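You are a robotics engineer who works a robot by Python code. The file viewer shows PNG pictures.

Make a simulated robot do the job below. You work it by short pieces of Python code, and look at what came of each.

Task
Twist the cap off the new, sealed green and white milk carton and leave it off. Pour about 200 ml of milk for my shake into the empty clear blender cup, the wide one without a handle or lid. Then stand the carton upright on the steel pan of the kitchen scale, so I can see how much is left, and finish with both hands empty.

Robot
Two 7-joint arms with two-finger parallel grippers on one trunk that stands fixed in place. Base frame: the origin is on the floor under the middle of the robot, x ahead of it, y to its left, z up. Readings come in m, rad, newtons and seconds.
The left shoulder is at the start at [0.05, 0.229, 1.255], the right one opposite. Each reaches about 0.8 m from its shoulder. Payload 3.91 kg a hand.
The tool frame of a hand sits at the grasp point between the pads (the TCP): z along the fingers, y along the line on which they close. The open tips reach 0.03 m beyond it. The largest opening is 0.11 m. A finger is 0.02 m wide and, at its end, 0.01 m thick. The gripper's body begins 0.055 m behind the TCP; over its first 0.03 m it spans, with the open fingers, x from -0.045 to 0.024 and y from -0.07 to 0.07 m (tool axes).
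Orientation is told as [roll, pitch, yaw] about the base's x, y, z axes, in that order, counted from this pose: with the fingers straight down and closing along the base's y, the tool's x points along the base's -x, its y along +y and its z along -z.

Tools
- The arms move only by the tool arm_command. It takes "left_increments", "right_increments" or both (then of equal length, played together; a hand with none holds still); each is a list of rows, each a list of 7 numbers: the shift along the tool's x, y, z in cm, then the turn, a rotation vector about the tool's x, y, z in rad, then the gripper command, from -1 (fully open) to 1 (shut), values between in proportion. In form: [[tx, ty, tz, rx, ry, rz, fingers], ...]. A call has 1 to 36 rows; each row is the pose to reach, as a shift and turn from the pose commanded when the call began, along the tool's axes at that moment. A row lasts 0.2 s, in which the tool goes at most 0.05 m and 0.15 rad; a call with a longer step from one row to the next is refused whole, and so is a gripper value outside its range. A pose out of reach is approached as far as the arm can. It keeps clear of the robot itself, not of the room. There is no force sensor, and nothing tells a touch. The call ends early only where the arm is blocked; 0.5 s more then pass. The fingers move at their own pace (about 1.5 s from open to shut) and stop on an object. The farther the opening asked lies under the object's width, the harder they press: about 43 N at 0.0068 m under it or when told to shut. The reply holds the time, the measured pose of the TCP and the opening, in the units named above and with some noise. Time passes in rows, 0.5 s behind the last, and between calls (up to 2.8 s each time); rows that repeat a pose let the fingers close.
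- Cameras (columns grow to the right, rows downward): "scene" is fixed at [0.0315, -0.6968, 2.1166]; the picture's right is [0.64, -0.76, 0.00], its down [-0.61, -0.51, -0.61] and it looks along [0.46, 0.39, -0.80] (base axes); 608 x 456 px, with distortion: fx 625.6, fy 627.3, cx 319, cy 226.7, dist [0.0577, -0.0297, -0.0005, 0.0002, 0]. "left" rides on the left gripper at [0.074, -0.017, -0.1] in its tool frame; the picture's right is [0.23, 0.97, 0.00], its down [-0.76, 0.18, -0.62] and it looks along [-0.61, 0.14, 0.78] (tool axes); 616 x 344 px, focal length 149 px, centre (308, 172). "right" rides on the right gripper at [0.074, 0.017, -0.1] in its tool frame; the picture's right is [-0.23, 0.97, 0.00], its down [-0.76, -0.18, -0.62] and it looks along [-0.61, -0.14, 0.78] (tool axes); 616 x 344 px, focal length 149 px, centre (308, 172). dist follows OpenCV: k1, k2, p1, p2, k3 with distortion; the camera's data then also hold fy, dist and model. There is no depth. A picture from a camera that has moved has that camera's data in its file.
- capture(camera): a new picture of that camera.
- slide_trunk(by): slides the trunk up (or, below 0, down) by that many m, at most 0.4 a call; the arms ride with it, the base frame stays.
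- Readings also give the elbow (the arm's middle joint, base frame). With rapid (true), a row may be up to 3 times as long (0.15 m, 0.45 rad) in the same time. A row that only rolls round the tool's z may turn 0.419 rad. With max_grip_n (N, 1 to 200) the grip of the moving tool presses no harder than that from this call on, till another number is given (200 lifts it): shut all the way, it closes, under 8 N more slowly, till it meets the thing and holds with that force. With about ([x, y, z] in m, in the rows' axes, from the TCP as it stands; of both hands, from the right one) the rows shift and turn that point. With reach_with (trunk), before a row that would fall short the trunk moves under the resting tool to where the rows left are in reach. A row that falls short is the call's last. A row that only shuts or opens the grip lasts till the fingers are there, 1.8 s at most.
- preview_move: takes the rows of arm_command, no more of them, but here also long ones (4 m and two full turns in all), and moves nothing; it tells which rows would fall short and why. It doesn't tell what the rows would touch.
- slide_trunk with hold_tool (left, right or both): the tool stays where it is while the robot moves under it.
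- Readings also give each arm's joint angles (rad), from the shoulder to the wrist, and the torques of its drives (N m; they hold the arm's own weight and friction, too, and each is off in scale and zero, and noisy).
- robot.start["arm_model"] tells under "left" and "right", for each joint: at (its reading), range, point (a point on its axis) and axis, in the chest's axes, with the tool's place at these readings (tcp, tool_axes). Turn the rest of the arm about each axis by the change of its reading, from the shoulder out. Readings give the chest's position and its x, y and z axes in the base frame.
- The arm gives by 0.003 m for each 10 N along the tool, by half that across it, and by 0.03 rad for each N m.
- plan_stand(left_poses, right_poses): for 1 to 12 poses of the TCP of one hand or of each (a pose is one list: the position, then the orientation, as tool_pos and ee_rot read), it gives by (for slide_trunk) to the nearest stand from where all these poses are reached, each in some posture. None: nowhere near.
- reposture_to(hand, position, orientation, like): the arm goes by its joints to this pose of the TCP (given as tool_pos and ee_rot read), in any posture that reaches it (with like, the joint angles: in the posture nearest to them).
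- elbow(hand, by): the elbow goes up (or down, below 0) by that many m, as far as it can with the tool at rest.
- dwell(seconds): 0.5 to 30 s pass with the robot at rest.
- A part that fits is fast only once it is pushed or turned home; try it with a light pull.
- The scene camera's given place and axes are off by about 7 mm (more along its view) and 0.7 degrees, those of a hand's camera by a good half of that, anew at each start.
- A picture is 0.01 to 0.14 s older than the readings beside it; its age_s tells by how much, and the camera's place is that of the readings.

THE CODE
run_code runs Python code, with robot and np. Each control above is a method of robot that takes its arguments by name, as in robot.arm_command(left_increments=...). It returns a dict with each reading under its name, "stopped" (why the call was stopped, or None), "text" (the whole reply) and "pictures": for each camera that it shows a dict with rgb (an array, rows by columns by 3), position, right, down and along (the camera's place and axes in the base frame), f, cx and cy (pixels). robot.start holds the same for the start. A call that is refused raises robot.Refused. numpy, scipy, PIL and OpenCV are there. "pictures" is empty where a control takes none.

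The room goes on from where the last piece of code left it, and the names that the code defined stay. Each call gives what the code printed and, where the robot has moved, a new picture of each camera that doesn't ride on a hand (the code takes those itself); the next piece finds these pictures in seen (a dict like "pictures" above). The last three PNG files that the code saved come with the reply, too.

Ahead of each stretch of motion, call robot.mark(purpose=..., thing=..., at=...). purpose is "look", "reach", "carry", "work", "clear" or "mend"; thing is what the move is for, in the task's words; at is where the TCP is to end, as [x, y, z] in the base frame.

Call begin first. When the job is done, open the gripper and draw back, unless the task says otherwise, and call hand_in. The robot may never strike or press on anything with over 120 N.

Request:
begin()

```text
The code runs in /workdir/runs/start0.
clock: 0.0
left_tool_pos: [0.3519, 0.0039, 1.3433]
left_ee_rot: [0.001, 0.0, 0.001]
left_opening: 0.1103
left_joint angles: [2.276, 0.248, -1.52, 1.527, 2.258, -1.796, 1.379]
left_joint torques: [11.35, 2.66, 6.76, -3.2, 0.07, -0.13, -0.05]
left_elbow: [0.2823, 0.2872, 1.455]
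right_tool_pos: [0.3382, -0.3292, 1.3009]
right_ee_rot: [0.0, -0.001, 0.0]
right_opening: 0.1099
right_joint angles: [-0.059, 2.199, 0.489, 1.909, -0.841, 1.684, -2.58]
right_joint torques: [8.07, 4.85, 5.92, -4.44, 0.02, 0.03, 0.01]
right_elbow: [0.0788, -0.4731, 1.4445]
trunk travel left (down, up): [-0.475, 0.028]
chest position: [-0.0002, -0.0008, 1.2541]
chest axes: [[1.0, 0.0, 0.0], [0.0, 1.0, 0.0], [0.0, 0.0, 1.0]]
at 0 s; pictures: scene
```

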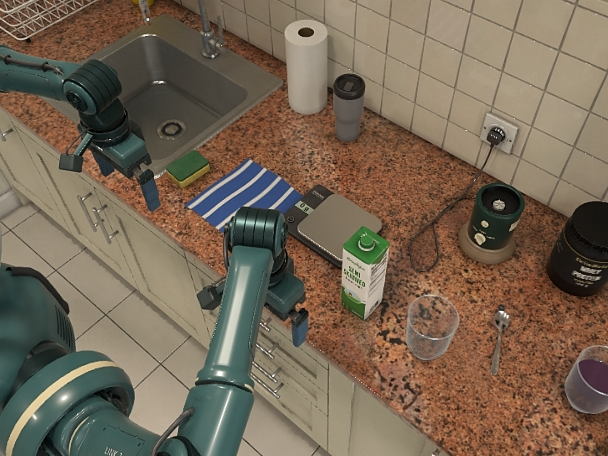

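```python
from PIL import Image
import cv2, json
print(robot.start.keys())
print(robot.start['text'])
print(robot.start['arm_model'])
P={}
for c in ['scene','left','right']:
    r=robot.capture(camera=c)
    p=r['pictures'][c]; P[c]=p
    print(c,{k:v for k,v in p.items() if k!='rgb'})
    im=Image.fromarray(p['rgb']); im.resize((im.width*2,im.height*2),Image.LANCZOS).save(c+'0.png')
```

```text
dict_keys(['stopped', 'text', 'clock', 'left_tool_pos', 'left_ee_rot', 'left_opening', 'left_joint angles', 'left_joint torques', 'left_elbow', 'right_tool_pos', 'right_ee_rot', 'right_opening', 'right_joint angles', 'right_joint torques', 'right_elbow', 'trunk travel left (down, up)', 'chest position', 'chest axes', 'pictures', 'arm_model'])
clock: 0.0
left_tool_pos: [0.3519, 0.0039, 1.3433]
left_ee_rot: [0.001, 0.0, 0.001]
left_opening: 0.1103
left_joint angles: [2.276, 0.248, -1.52, 1.527, 2.258, -1.796, 1.379]
left_joint torques: [11.35, 2.66, 6.76, -3.2, 0.07, -0.13, -0.05]
left_elbow: [0.2823, 0.2872, 1.455]
right_tool_pos: [0.3382, -0.3292, 1.3009]
right_ee_rot: [0.0, -0.001, 0.0]
right_opening: 0.1099
right_joint angles: [-0.059, 2.199, 0.489, 1.909, -0.841, 1.684, -2.58]
right_joint torques: [8.07, 4.85, 5.92, -4.44, 0.02, 0.03, 0.01]
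right_elbow: [0.0788, -0.4731, 1.4445]
trunk travel left (down, up): [-0.475, 0.028]
chest position: [-0.0002, -0.0008, 1.2541]
chest axes: [[1.0, 0.0, 0.0], [0.0, 1.0, 0.0], [0.0, 0.0, 1.0]]
{'left': {'at': [2.27556, 0.24731, -1.52053, 1.52716, 2.25898, -1.79682, 1.37916], 'range': [[-1.15192, 2.96706], [-0.40143, 2.56563], [-2.56563, 2.56563], [0.03491, 2.51327], [-2.86234, 2.86234], [-2.00713, 2.00713], [-3.00197, 3.00197]], 'point': [[0.05, 0.1646, 0.0], [0.05, 0.229, 0.0], [0.1187, 0.2518, 0.0584], [0.282, 0.2855, 0.1987], [0.3145, 0.1994, 0.2325], [0.3524, 0.0042, 0.2782], [0.3524, 0.0042, 0.2232]], 'axis': [[0.0, -1.0, 0.0], [-0.6479, 0.0, 0.7617], [-0.7386, -0.2447, -0.6282], [0.6564, -0.0488, -0.7528], [-0.1857, 0.9567, -0.2239], [-0.9817, -0.1906, 0.0], [0.0, -0.0001, 1.0]], 'slides': [False, False, False, False, False, False, False], 'tcp': [0.3524, 0.0042, 0.0882], 'tool_axes': [[-1.0, -0.0001, 0.0], [-0.0001, 1.0, 0.0001], [0.0, 0.0001, -1.0]]}, 'right': {'at': [-0.05952, 2.19999, 0.48904, 1.90956, -0.84038, 1.68372, -2.58012], 'range': [[-1.15192, 2.96706], [-0.40143, 2.56563], [-2.56563, 2.56563], [0.03491, 2.51327], [-2.86234, 2.86234], [-2.00713, 2.00713], [-3.00197, 3.00197]], 'point': [[0.05, -0.1646, 0.0], [0.05, -0.229, 0.0], [0.0533, -0.3042, 0.0546], [0.0789, -0.4741, 0.1886], [0.1663, -0.4367, 0.2127], [0.3378, -0.3287, 0.2357], [0.3378, -0.3287, 0.1807]], 'axis': [[0.0, -1.0, 0.0], [-0.9982, 0.0, 0.0594], [0.035, -0.8085, 0.5874], [-0.4265, 0.5195, 0.7404], [0.8408, 0.5294, 0.1129], [-0.5329, 0.8462, 0.0004], [0.0, 0.0004, -1.0]], 'slides': [False, False, False, False, False, False, False], 'tcp': [0.3378, -0.3286, 0.0457], 'tool_axes': [[-1.0, -0.0006, 0.0], [-0.0006, 1.0, 0.0004], [0.0, 0.0004, -1.0]]}}
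scene {'position': array([ 0.0315, -0.6968,  2.1166]), 'right': array([ 0.6446, -0.7645,  0.    ]), 'down': array([-0.6081, -0.5127, -0.6062]), 'along': array([ 0.4634,  0.3907, -0.7953]), 'f': 625.6, 'cx': 319.0, 'cy': 226.7, 'fy': 627.3, 'dist': array([ 0.0577, -0.0297, -0.0005,  0.0002,  0.    ]), 'model': 'radial', 'age_s': 0.077}
left {'position': array([ 0.2777, -0.0138,  1.4434]), 'right': array([-0.2263,  0.974 , -0.0015]), 'down': array([0.7613, 0.1778, 0.6236]), 'along': array([ 0.6077,  0.1401, -0.7817]), 'f': 148.6, 'cx': 308.0, 'cy': 172.0, 'age_s': 0.042}
right {'position': array([ 0.2646, -0.3139,  1.4019]), 'right': array([2.255e-01, 9.743e-01, 3.000e-04]), 'down': array([ 0.761 , -0.1764,  0.6243]), 'along': array([ 0.6083, -0.1405, -0.7811]), 'f': 148.6, 'cx': 308.0, 'cy': 172.0, 'age_s': 0.047}
at 0 s; pictures: scene0.png, left0.png, right0.png
```

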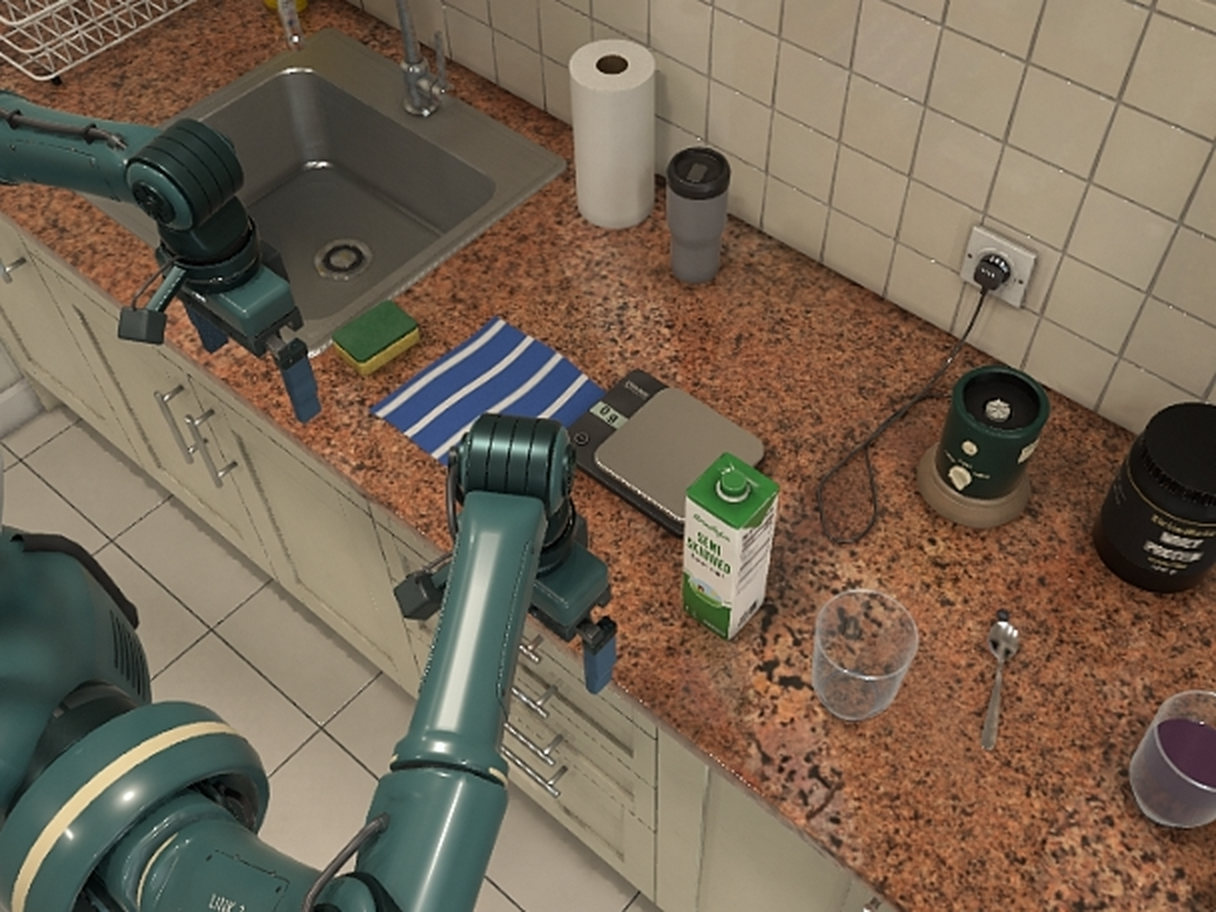

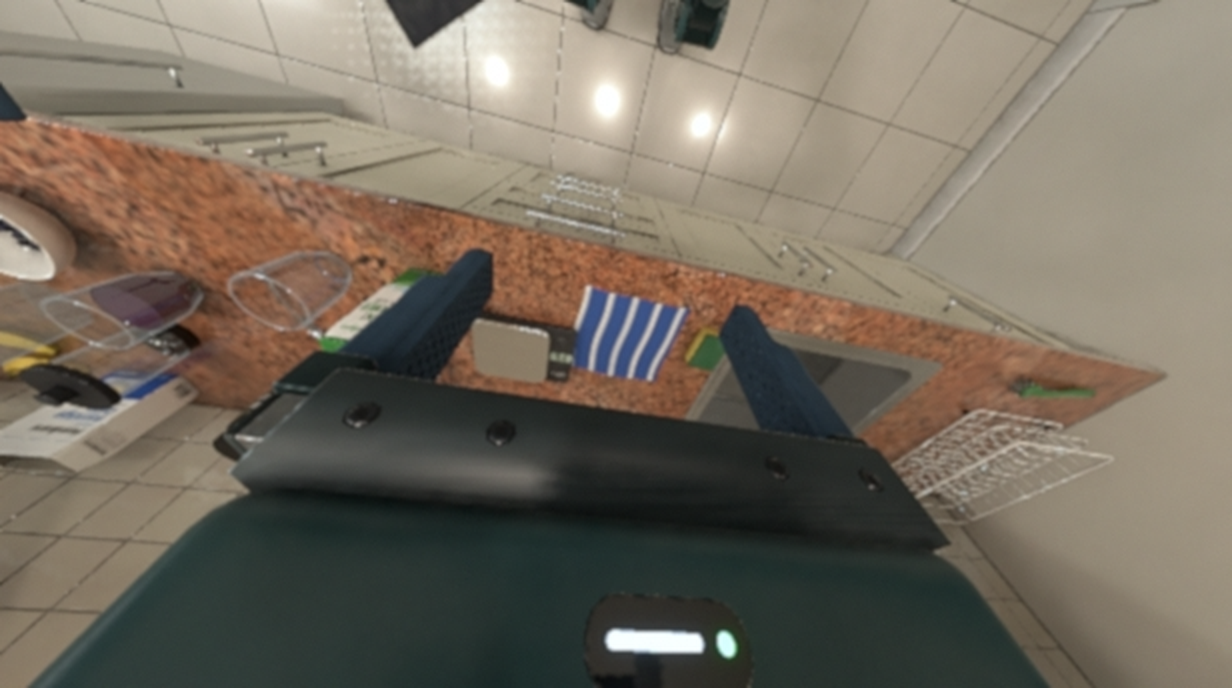

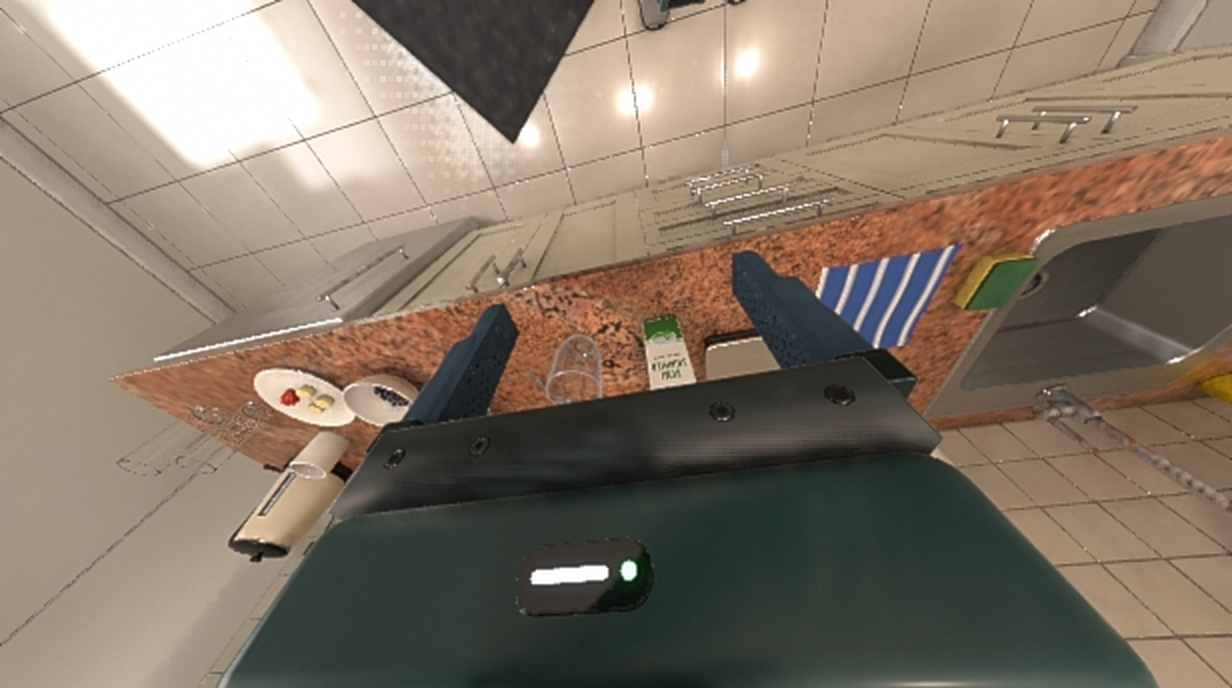

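```python
from PIL import ImageDraw
from scipy.spatial.transform import Rotation as Rot
from scipy.optimize import least_squares
np.set_printoptions(precision=4,suppress=True)
def K_(p): return np.array([[p['f'],0,p['cx']],[0,p.get('fy',p['f']),p['cy']],[0,0,1.]])
def Rm(p):
    M=np.array([p['right'],p['down'],p['along']],float); u,s,vt=np.linalg.svd(M); return u@vt
def ray(p,u,v):
    d=p.get('dist',None)
    q=cv2.undistortPoints(np.array([[[u,v]]],float),K_(p),None if d is None else np.array(d,float))[0,0]
    w=Rm(p).T@np.array([q[0],q[1],1]); return np.array(p['position'],float),w/np.linalg.norm(w)
def proj(p,X):
    X=np.atleast_2d(np.array(X,float)); c=(X-p['position'])@Rm(p).T
    d=p.get('dist',None)
    return cv2.projectPoints(c,np.zeros(3),np.zeros(3),K_(p),None if d is None else np.array(d,float))[0][:,0]
def onz(p,u,v,z):
    o,d=ray(p,u,v); return o+d*(z-o[2])/d[2]
def tri(*obs):
    A=np.zeros((3,3));b=np.zeros(3)
    for p,u,v in obs:
        o,d=ray(p,u,v); M=np.eye(3)-np.outer(d,d); A+=M; b+=M@o
    X=np.linalg.solve(A,b)
    return X,[ (proj(p,X)[0]-[u,v]).round(1) for p,u,v in obs]
def crop(p,box,name,s=8,step=10,pts=None,lines=None,grid=True):
    x0,y0,x1,y1=box
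    rgb=p['rgb'] if isinstance(p,dict) else p
    im=Image.fromarray(rgb).crop(box).resize(((x1-x0)*s,(y1-y0)*s),Image.BICUBIC)
    d=ImageDraw.Draw(im)
    f=lambda u,v:((u-x0+.5)*s,(v-y0+.5)*s)
    if grid:
        for x in range((x0//step+1)*step,x1,step):
            d.line([(f(x,0)[0],0),(f(x,0)[0],12)],fill='yellow'); d.text((f(x,0)[0]+2,12),str(x),fill='yellow')
            for y in range((y0//step+1)*step,y1,step):
                a,b=f(x,y); d.ellipse([a-1,b-1,a+1,b+1],fill='cyan')
        for y in range((y0//step+1)*step,y1,step):
            d.line([(0,f(0,y)[1]),(12,f(0,y)[1])],fill='yellow'); d.text((14,f(0,y)[1]-5),str(y),fill='yellow')
    if pts is not None:
        for u,v in pts:
            a,b=f(u,v); d.ellipse([a-2,b-2,a+2,b+2],outline='red')
    if lines is not None:
        for L in lines: d.line([f(*q) for q in L],fill='magenta')
    im.save(name)
crop(P['scene'],(320,210,470,370),'a.png',7)
crop(P['right'],(250,130,400,215),'b.png',8)
crop(P['left'],(100,110,350,200),'c.png',6)
```

```text
at 0 s; pictures: a.png, b.png, c.png
```

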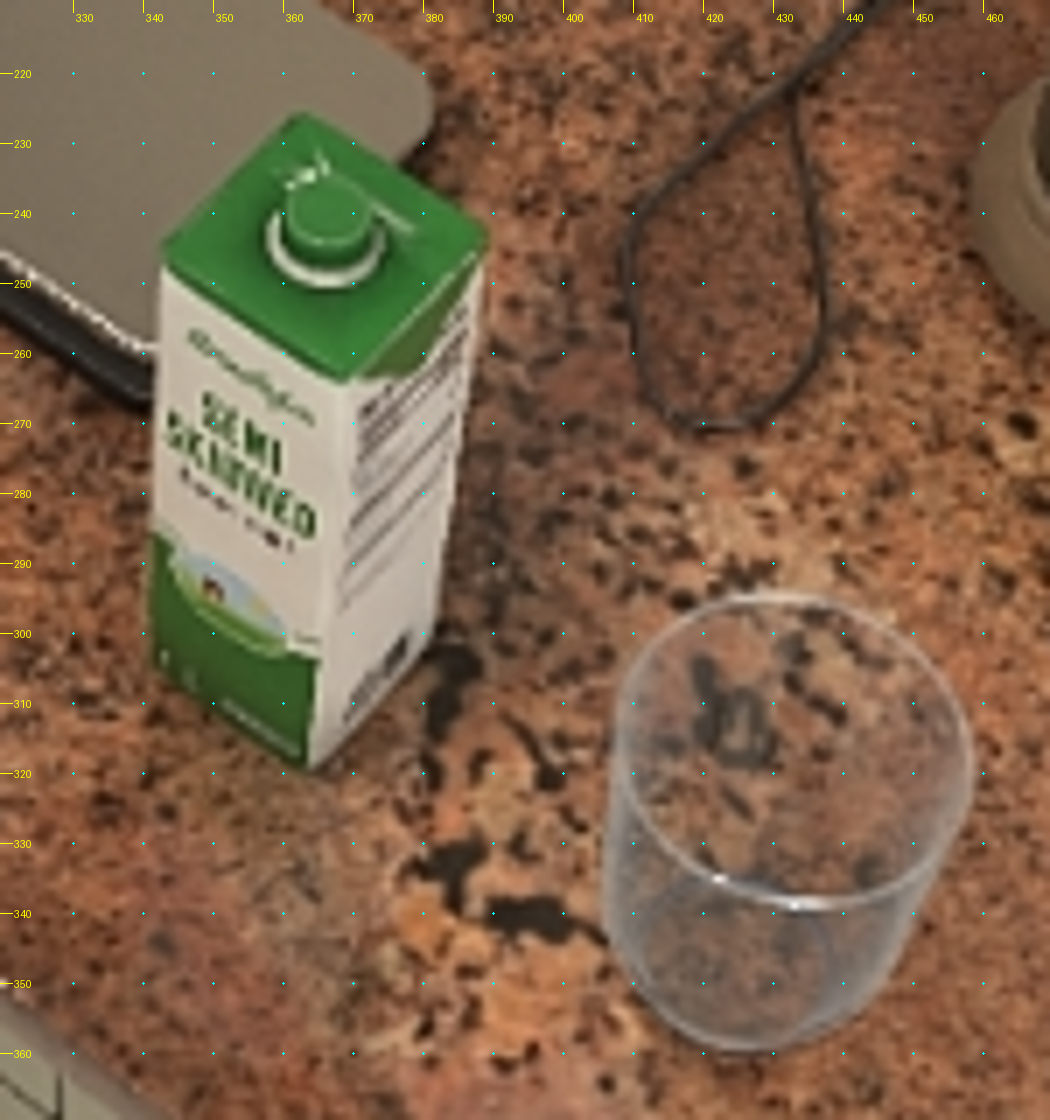

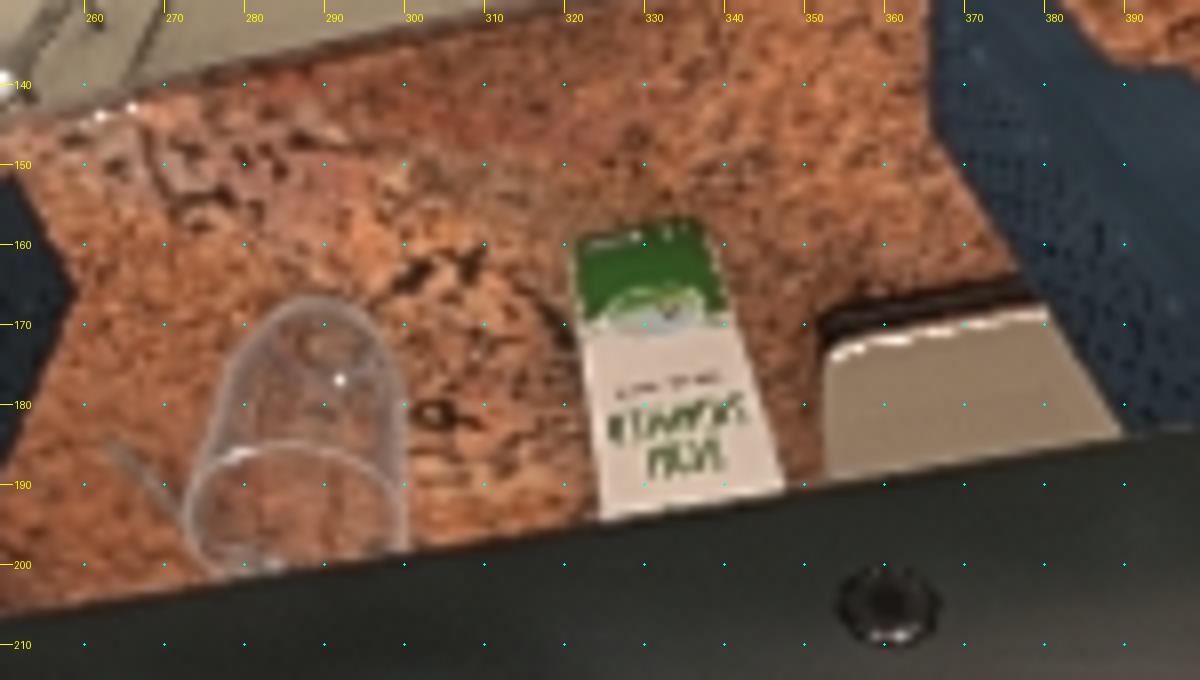

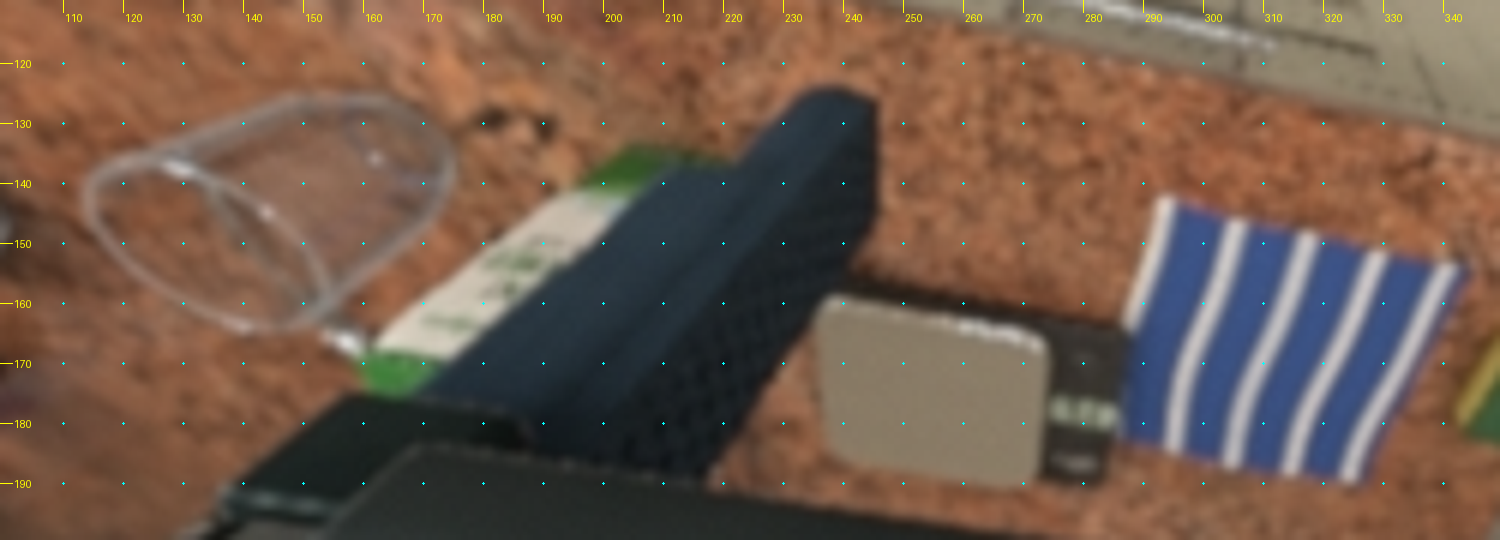

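```python
S,L,R=P['scene'],P['left'],P['right']
print('carton bottom front-right',tri((S,363.5,319.5),(R,320.7,159.3),(L,204,133.3)))
print('carton bottom front-left',tri((S,341,305),(R,337.2,156.3)))
print('carton top front-right',tri((S,368.5,264),(L,161,168)))
print('cloth',tri((S,186,206),(R,480,122),(L,344,153)))
print('cloth',tri((S,249.5,159),(L,326,190)))
print('spoon tip',tri((S,494.5,374),(R,262,184.5)))
print('spot',tri((S,394,340),(R,301,163.5),(L,181,129)))
print('spot',tri((S,382,333),(R,308,162.5),(L,190,130)))
crop(S,(270,170,400,280),'a.png',8)
crop(S,(335,218,395,278),'b.png',16,step=5)
crop(S,(400,160,608,456),'c.png',4,step=20)
```

```text
carton bottom front-right (array([ 0.5972, -0.3417,  0.914 ]), [array([-1.5,  1.1]), array([-0.6,  0.9]), array([0.6, 0.3])])
carton bottom front-left (array([ 0.6123, -0.2721,  0.8856]), [array([ 0. , -0.5]), array([-0.2, -0.2])])
carton top front-right (array([ 0.5989, -0.3409,  1.1288]), [array([-0.1,  0.4]), array([0. , 0.3])])
cloth (array([0.5715, 0.2065, 0.9002]), [array([-3.8, -1. ]), array([-2.6, -0.4]), array([-1.1,  1.2])])
cloth (array([0.8103, 0.2065, 0.8794]), [array([-0.1, -1.4]), array([-0.3, -0.6])])
spoon tip (array([ 0.6749, -0.6227,  0.9092]), [array([-0.3,  1.2]), array([0.3, 0.4])])
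spot (array([ 0.5993, -0.4217,  0.9142]), [array([-1.4,  1.7]), array([-0.4,  0.9]), array([0.7, 0.5])])
spot (array([ 0.598 , -0.3922,  0.9133]), [array([-1. ,  1.1]), array([-0.3,  0.1]), array([0.3, 0.8])])
at 0 s; pictures: a.png, b.png, c.png
```

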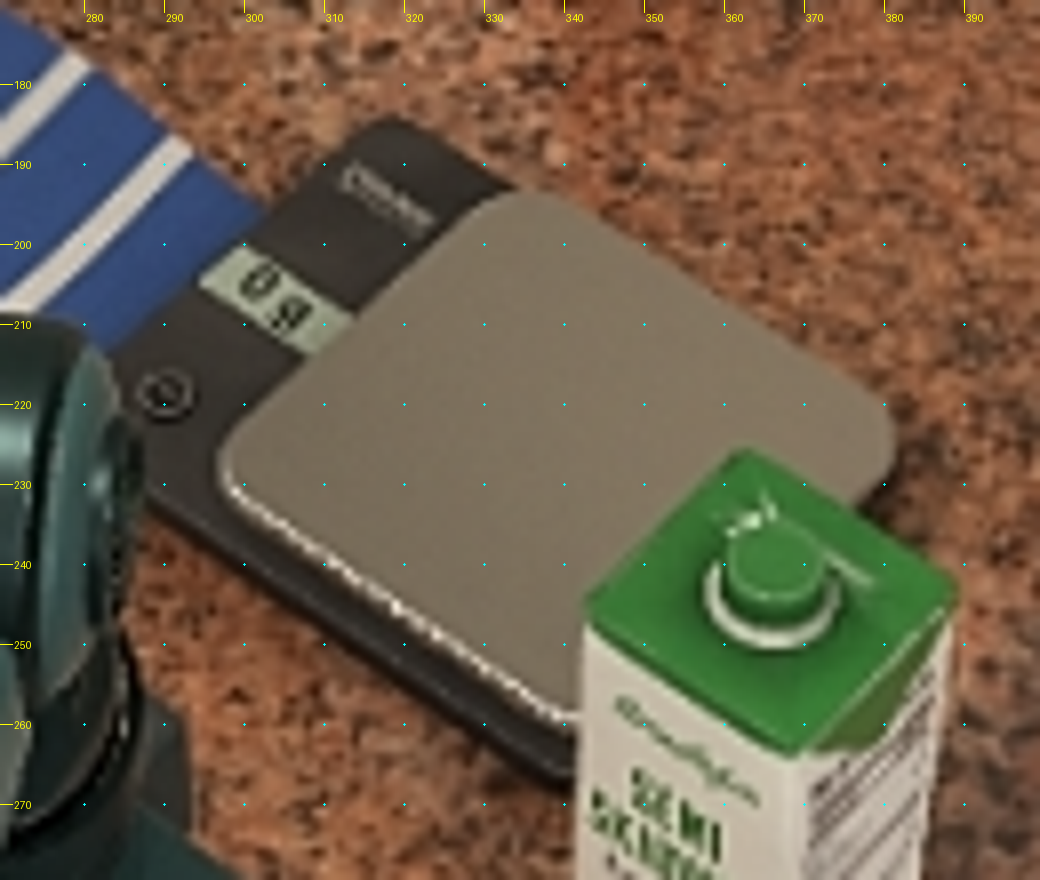

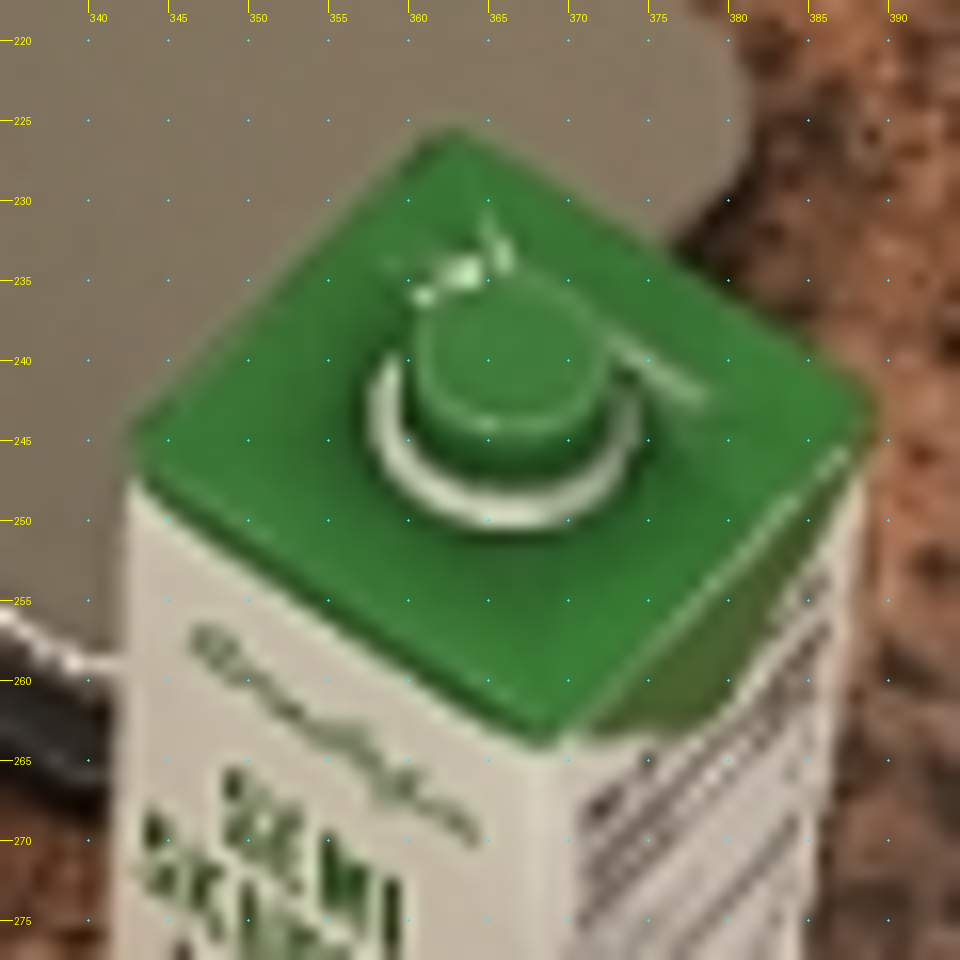

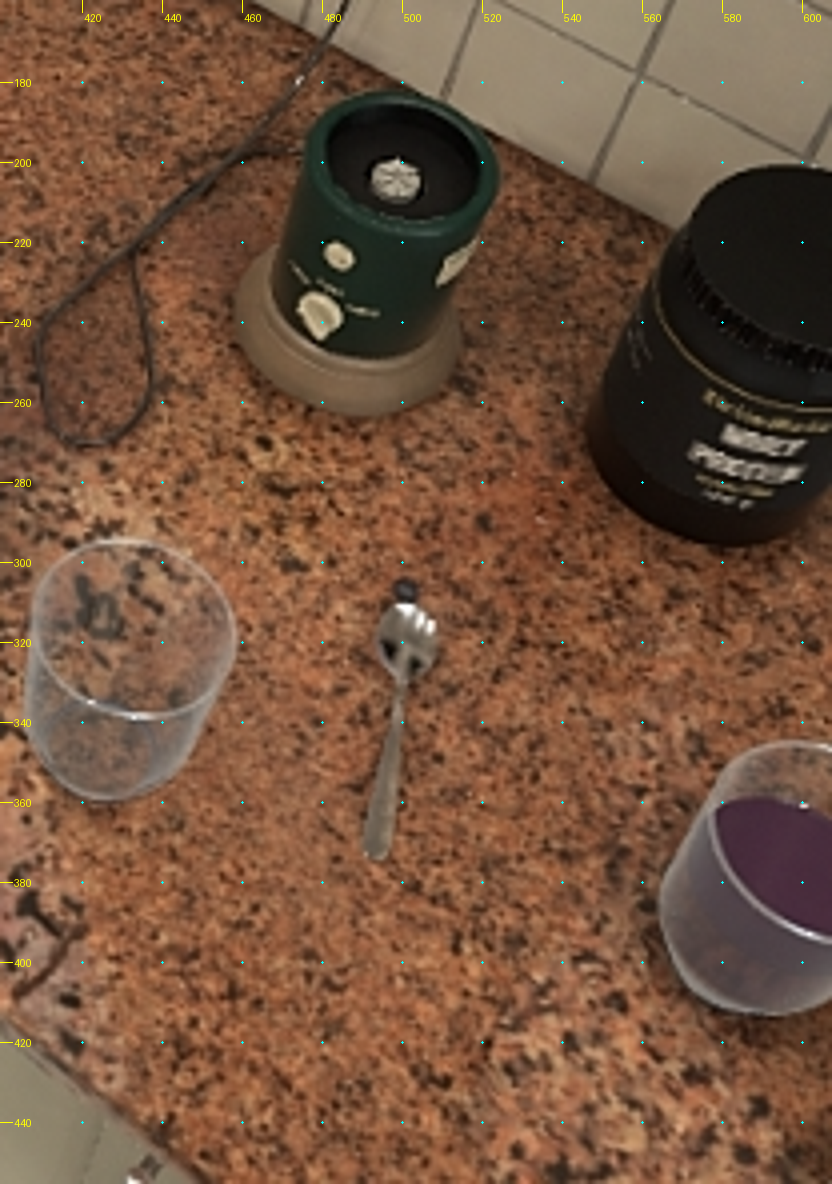

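```python
def topview(p,z,xr=(0.45,1.05),yr=(-0.85,0.3),res=0.002):
    xs=np.arange(xr[1],xr[0],-res); ys=np.arange(yr[1],yr[0],-res)
    X,Y=np.meshgrid(xs,ys,indexing='ij')
    Pw=np.stack([X.ravel(),Y.ravel(),np.full(X.size,z)],1)
    c=(Pw-p['position'])@Rm(p).T
    x=c[:,0]/c[:,2]; y=c[:,1]/c[:,2]
    if p.get('dist',None) is not None:
        k1,k2,p1,p2,k3=p['dist']; r2=x*x+y*y; g=1+k1*r2+k2*r2*r2
        x,y=x*g+2*p1*x*y+p2*(r2+2*x*x), y*g+p1*(r2+2*y*y)+2*p2*x*y
    u=(x*p['f']+p['cx']); v=(y*p.get('fy',p['f'])+p['cy']); u[c[:,2]<0]=-10
    return cv2.remap(p['rgb'],u.reshape(X.shape).astype('f4'),v.reshape(X.shape).astype('f4'),cv2.INTER_CUBIC),xs,ys
T=[topview(p,0.91)[0] for p in (S,L,R)]
im=Image.fromarray(np.vstack(T)); im.resize((im.width*2,im.height*2),Image.BICUBIC).save('a.png')
crop(S,(110,140,190,225),'b.png',10)
crop(S,(255,270,325,355),'c.png',10)
```

```text
at 0 s; pictures: a.png, b.png, c.png
```

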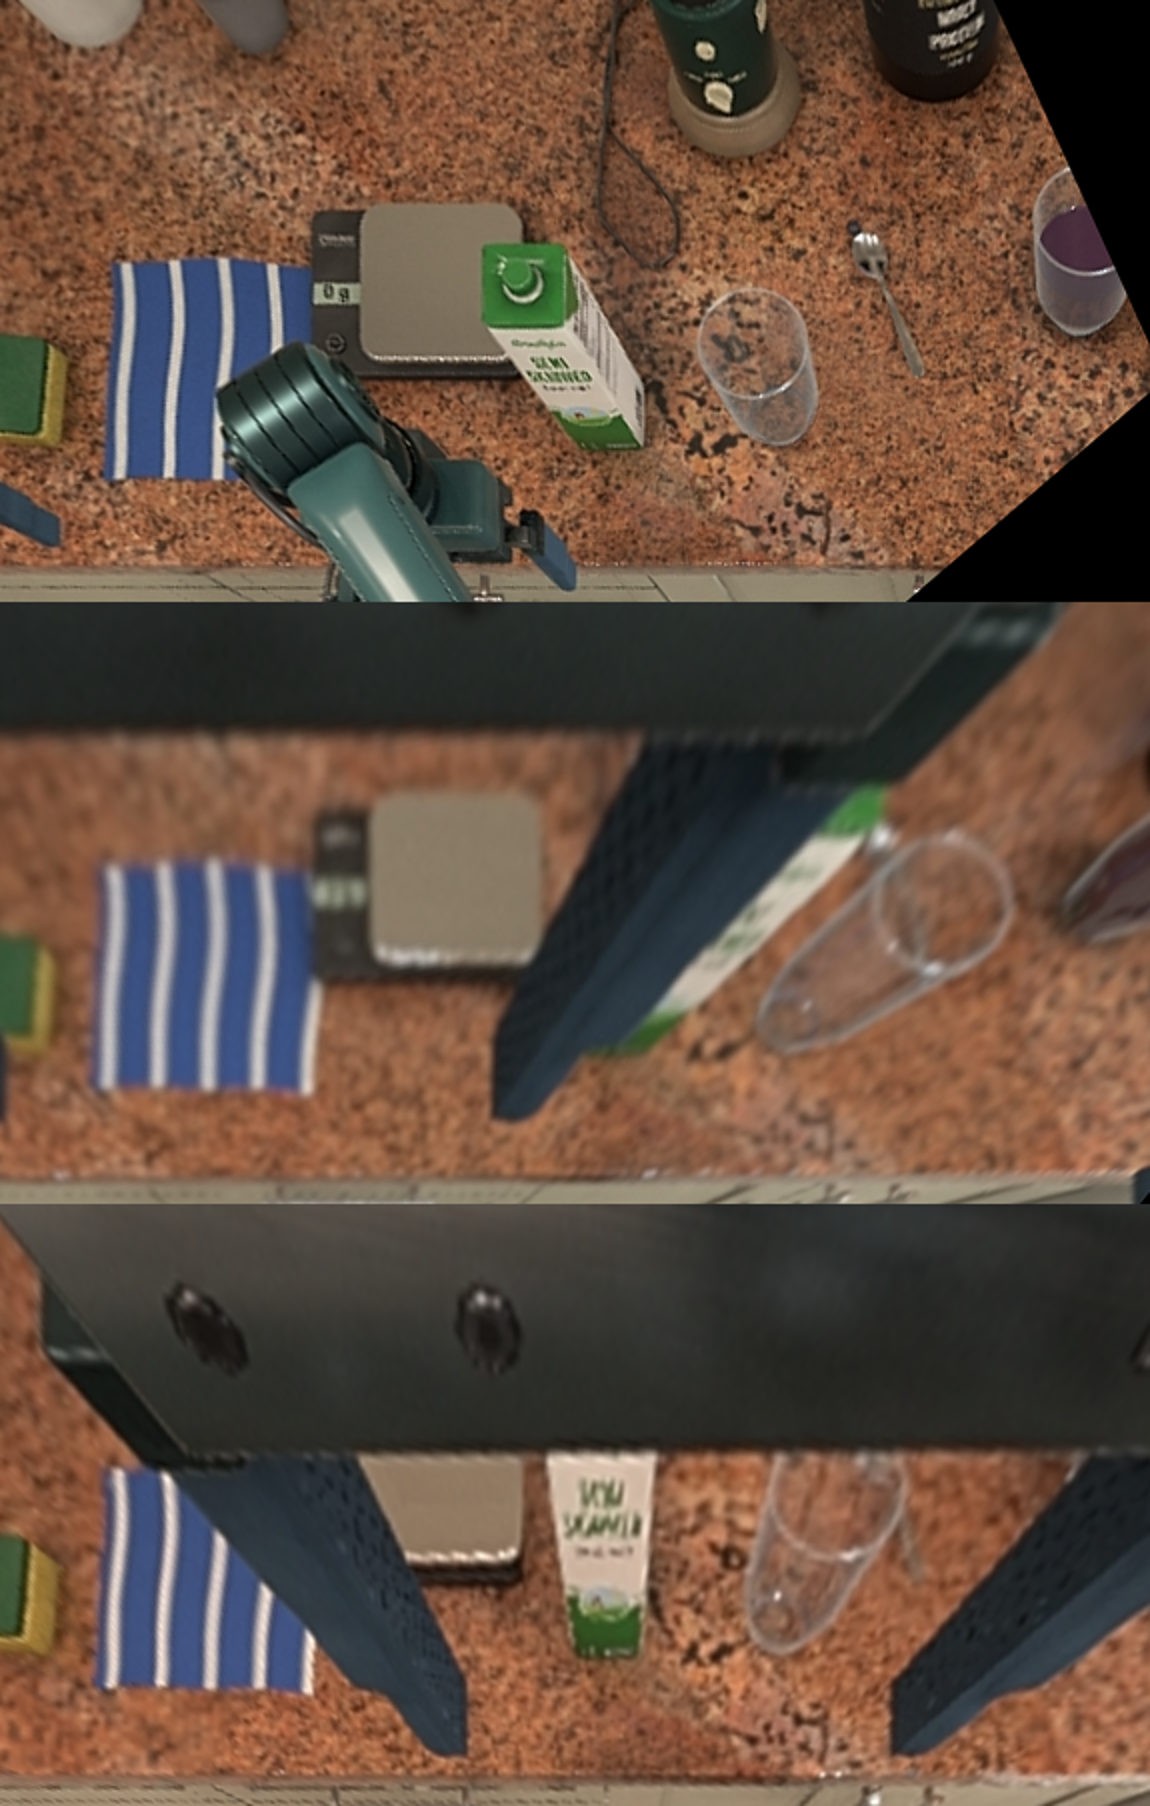

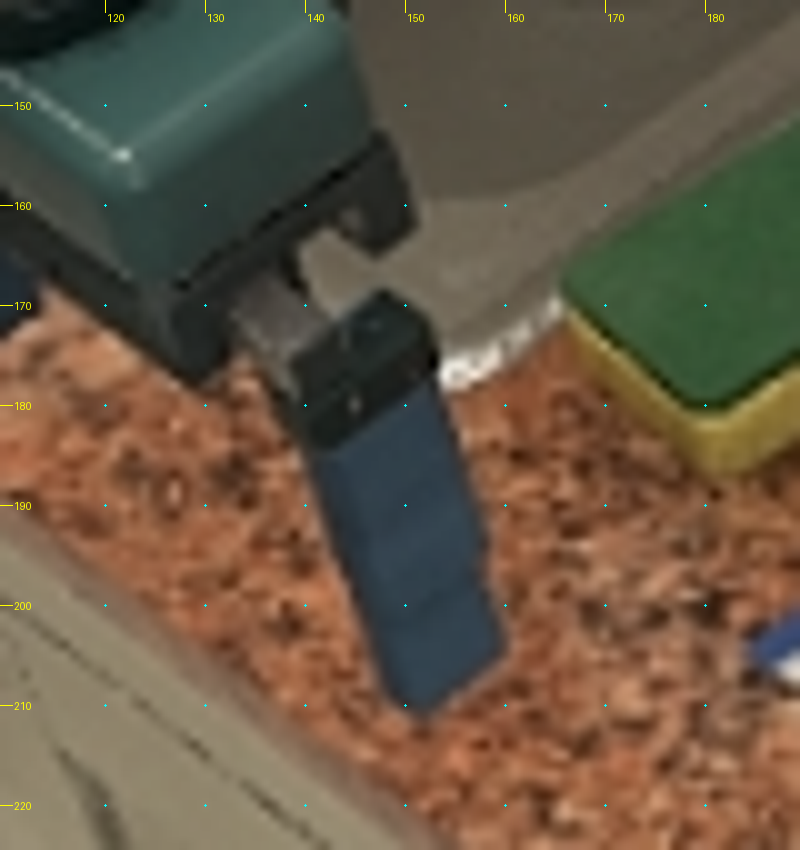

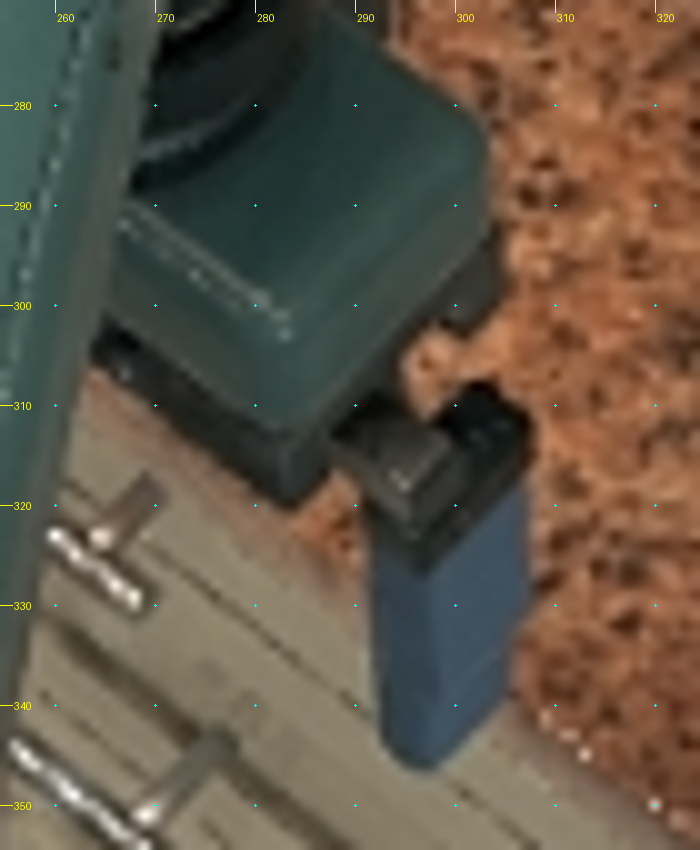

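```python
R0=np.diag([-1.,1,-1])
def e2R(e): return Rot.from_euler('xyz',e).as_matrix()@R0
def R2e(M): return Rot.from_matrix(M@R0.T).as_euler('xyz')
def pose(r,h): return np.array(r[h+'_tool_pos'],float), e2R(r[h+'_ee_rot'])
def fingerlines(p,pos,M,op):
    Ls=[]
    for s in (-1,1):
        c=np.array([[x,s*y,0.03] for x,y in [(-.01,op/2),(.01,op/2),(.01,op/2+.01),(-.01,op/2+.01),(-.01,op/2)]])
        Ls.append(proj(p,pos+c@M.T))
        for q in c[:4]: Ls.append(proj(p,pos+np.array([q,q-[0,0,.06]])@M.T))
    return Ls
st=robot.start
crop(S,(70,130,190,225),'a.png',8,lines=fingerlines(S,*pose(st,'left'),.11))
crop(S,(255,270,325,355),'b.png',10,lines=fingerlines(S,*pose(st,'right'),.11))
crop(R,(200,100,440,220),'c.png',6,lines=fingerlines(R,*pose(st,'right'),.11))
def match_plane(pa,pb,z,xr=(0.48,1.0),yr=(-0.85,0.3),res=0.002,hw=14,sr=14,step=12,thr=0.6,blur=1.0):
    A,xs,ys=topview(pa,z,xr,yr,res); B,_,_=topview(pb,z,xr,yr,res)
    def prep(I):
        g=cv2.cvtColor(I,cv2.COLOR_RGB2GRAY).astype('f4'); return cv2.GaussianBlur(g,(0,0),blur)-cv2.GaussianBlur(g,(0,0),5)
    def gran(I):
        J=cv2.GaussianBlur(I,(0,0),2).astype(float); return (J[...,0]>1.17*J[...,1])&(J[...,0]>1.3*J[...,2])&(J[...,0]>40)
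    a,b=prep(A),prep(B); ma,mb=gran(A),gran(B); out=[]
    for i in range(hw+sr,a.shape[0]-hw-sr,step):
        for j in range(hw+sr,a.shape[1]-hw-sr,step):
            if mb[i-hw:i+hw+1,j-hw:j+hw+1].mean()<.93 or ma[i-hw:i+hw+1,j-hw:j+hw+1].mean()<.9: continue
            c=cv2.matchTemplate(a[i-hw-sr:i+hw+sr+1,j-hw-sr:j+hw+sr+1],b[i-hw:i+hw+1,j-hw:j+hw+1],cv2.TM_CCOEFF_NORMED)
            k=np.unravel_index(c.argmax(),c.shape)
            if c[k]<thr or min(k)==0 or max(k)==2*sr: continue
            di=.5*(c[k[0]-1,k[1]]-c[k[0]+1,k[1]])/(c[k[0]-1,k[1]]-2*c[k]+c[k[0]+1,k[1]])
            dj=.5*(c[k[0],k[1]-1]-c[k[0],k[1]+1])/(c[k[0],k[1]-1]-2*c[k]+c[k[0],k[1]+1])
            Xa=[xs[i]-res*(k[0]+di-sr),ys[j]-res*(k[1]+dj-sr),z]; Xb=[xs[i],ys[j],z]
            out.append((*proj(pa,Xa)[0],*proj(pb,Xb)[0],c[k],*Xb[:2],Xa[0]-Xb[0],Xa[1]-Xb[1]))
    return np.array(out)
mL=match_plane(S,L,0.91,xr=(0.45,1.0),thr=.55,blur=1.5); mR=match_plane(S,R,0.91,xr=(0.45,1.0),thr=.55)
print(len(mL),len(mR)); print(mL[::3,4:]); print(mR[::3,4:])
```

```text
188 129
[[ 0.6553  0.92   -0.716  -0.0023  0.0095]
 [ 0.5713  0.896  -0.02   -0.002  -0.008 ]
 [ 0.5725  0.896  -0.284  -0.0005 -0.0021]
 [ 0.7455  0.896  -0.74   -0.0029  0.0095]
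 [ 0.7269  0.872   0.196   0.0014 -0.0131]
 [ 0.7092  0.872   0.124   0.     -0.0117]
 [ 0.7082  0.872   0.052   0.0004 -0.0098]
 [ 0.6157  0.872  -0.02   -0.0022 -0.0075]
 [ 0.762   0.872  -0.26    0.0016 -0.0022]
 [ 0.8224  0.872  -0.668  -0.0012  0.008 ]
 [ 0.8029  0.872  -0.74   -0.0025  0.0091]
 [ 0.7994  0.848   0.196   0.0015 -0.013 ]
 [ 0.8244  0.848   0.124   0.0004 -0.0118]
 [ 0.7058  0.848   0.052   0.0007 -0.0095]
 [ 0.7065  0.848  -0.26    0.0008 -0.0028]
 [ 0.7587  0.848  -0.692  -0.0006  0.0081]
 [ 0.7898  0.824   0.22    0.0018 -0.0138]
 [ 0.6582  0.824   0.148   0.0029 -0.012 ]
 [ 0.661   0.824   0.076   0.     -0.0101]
 [ 0.6273  0.824  -0.692  -0.0027  0.0097]
 [ 0.8672  0.8     0.22    0.0014 -0.0149]
 [ 0.7566  0.752   0.244   0.0037 -0.0145]
 [ 0.69    0.752  -0.668   0.0025  0.0063]
 [ 0.6122  0.728  -0.644   0.003   0.0062]
 [ 0.626   0.728  -0.716   0.0015  0.0073]
 [ 0.7111  0.704  -0.716   0.0024  0.0087]
 [ 0.6697  0.68   -0.692   0.0026  0.0079]
 [ 0.8457  0.68   -0.764   0.0023  0.0097]
 [ 0.845   0.656  -0.692   0.0034  0.0071]
 [ 0.8495  0.656  -0.764   0.0034  0.0091]
 [ 0.7098  0.632  -0.164   0.0045 -0.0036]
 [ 0.8278  0.632  -0.668   0.004   0.0069]
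 [ 0.8661  0.632  -0.74    0.004   0.0085]
 [ 0.5573  0.608  -0.5     0.0068  0.0036]
 [ 0.855   0.608  -0.62    0.0048  0.0059]
 [ 0.8722  0.608  -0.692   0.0047  0.0071]
 [ 0.8946  0.584   0.244   0.0061 -0.0141]
 [ 0.9118  0.584  -0.428   0.005   0.0012]
 [ 0.7506  0.584  -0.5     0.0064  0.0034]
 [ 0.8565  0.584  -0.572   0.0052  0.0047]
 [ 0.871   0.584  -0.644   0.0051  0.0061]
 [ 0.8129  0.584  -0.716   0.0054  0.0085]
 [ 0.8737  0.56   -0.332   0.0056 -0.0006]
 [ 0.877   0.56   -0.404   0.0056  0.0011]
 [ 0.9131  0.56   -0.476   0.006   0.0021]
 [ 0.8903  0.56   -0.548   0.0052  0.0039]
 [ 0.8059  0.56   -0.62    0.0057  0.0054]
 [ 0.7393  0.56   -0.692   0.0067  0.0087]
 [ 0.8972  0.536   0.172   0.0078 -0.0122]
 [ 0.8522  0.536   0.1     0.008  -0.0102]
 [ 0.9039  0.536  -0.308   0.0066 -0.0014]
 [ 0.882   0.536  -0.38    0.0059  0.0005]
 [ 0.9005  0.536  -0.452   0.0063  0.0019]
 [ 0.9277  0.536  -0.524   0.0062  0.0033]
 [ 0.82    0.536  -0.596   0.0063  0.005 ]
 [ 0.7883  0.536  -0.668   0.0068  0.0082]
 [ 0.9177  0.512   0.172   0.0075 -0.0122]
 [ 0.8889  0.512   0.1     0.0072 -0.0108]
 [ 0.8665  0.512  -0.308   0.007  -0.0018]
 [ 0.8439  0.512  -0.38    0.0061  0.0003]
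 [ 0.8981  0.512  -0.452   0.0063  0.0018]
 [ 0.9163  0.512  -0.524   0.0066  0.0033]
 [ 0.8185  0.512  -0.596   0.0054  0.0054]]
[[ 0.6194  0.848   0.244   0.0064 -0.0083]
 [ 0.7593  0.8     0.22    0.0036 -0.0083]
 [ 0.5673  0.776  -0.38    0.0035 -0.0041]
 [ 0.5801  0.776  -0.452   0.0025 -0.0032]
 [ 0.6389  0.752  -0.38    0.0039 -0.0026]
 [ 0.7422  0.752  -0.452   0.0036 -0.0038]
 [ 0.8108  0.752  -0.644   0.0037 -0.0001]
 [ 0.6288  0.728  -0.38    0.0037 -0.0024]
 [ 0.6911  0.728  -0.452   0.004  -0.003 ]
 [ 0.5594  0.728  -0.692   0.0037  0.0003]
 [ 0.7871  0.704  -0.428   0.0042 -0.0033]
 [ 0.7881  0.704  -0.644   0.0042 -0.0002]
 [ 0.7402  0.68   -0.404   0.0044 -0.0031]
 [ 0.5568  0.68   -0.644   0.0052 -0.0008]
 [ 0.7053  0.656  -0.596   0.005  -0.001 ]
 [ 0.7132  0.632  -0.212   0.0047 -0.0054]
 [ 0.5717  0.632  -0.548   0.0046 -0.0018]
 [ 0.8305  0.608  -0.188   0.0051 -0.0054]
 [ 0.9503  0.608  -0.38    0.0048 -0.0038]
 [ 0.7047  0.608  -0.5     0.0056 -0.0023]
 [ 0.7446  0.608  -0.572   0.0052 -0.002 ]
 [ 0.8619  0.584  -0.26    0.0048 -0.0047]
 [ 0.9524  0.584  -0.404   0.0051 -0.0037]
 [ 0.8324  0.584  -0.476   0.0056 -0.0024]
 [ 0.8924  0.584  -0.548   0.0054 -0.0022]
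 [ 0.7815  0.56   -0.236   0.0057 -0.0057]
 [ 0.896   0.56   -0.308   0.0051 -0.0045]
 [ 0.9205  0.56   -0.38    0.005  -0.0037]
 [ 0.8971  0.56   -0.452   0.0051 -0.003 ]
 [ 0.9519  0.56   -0.524   0.0054 -0.0024]
 [ 0.8722  0.536   0.196   0.0046 -0.0076]
 [ 0.8005  0.536   0.124   0.0048 -0.0072]
 [ 0.9006  0.536  -0.284   0.0052 -0.005 ]
 [ 0.8781  0.536  -0.356   0.0054 -0.0043]
 [ 0.933   0.536  -0.428   0.0052 -0.0032]
 [ 0.9518  0.536  -0.5     0.0054 -0.0027]
 [ 0.8424  0.512   0.22    0.005  -0.0078]
 [ 0.8617  0.512   0.148   0.0047 -0.0075]
 [ 0.89    0.512   0.076   0.0046 -0.0074]
 [ 0.8881  0.512  -0.308   0.0052 -0.0046]
 [ 0.8053  0.512  -0.38    0.0052 -0.004 ]
 [ 0.9238  0.512  -0.452   0.0055 -0.0031]
 [ 0.9545  0.512  -0.524   0.0056 -0.0025]]
at 0 s; pictures: a.png, b.png, c.png
```

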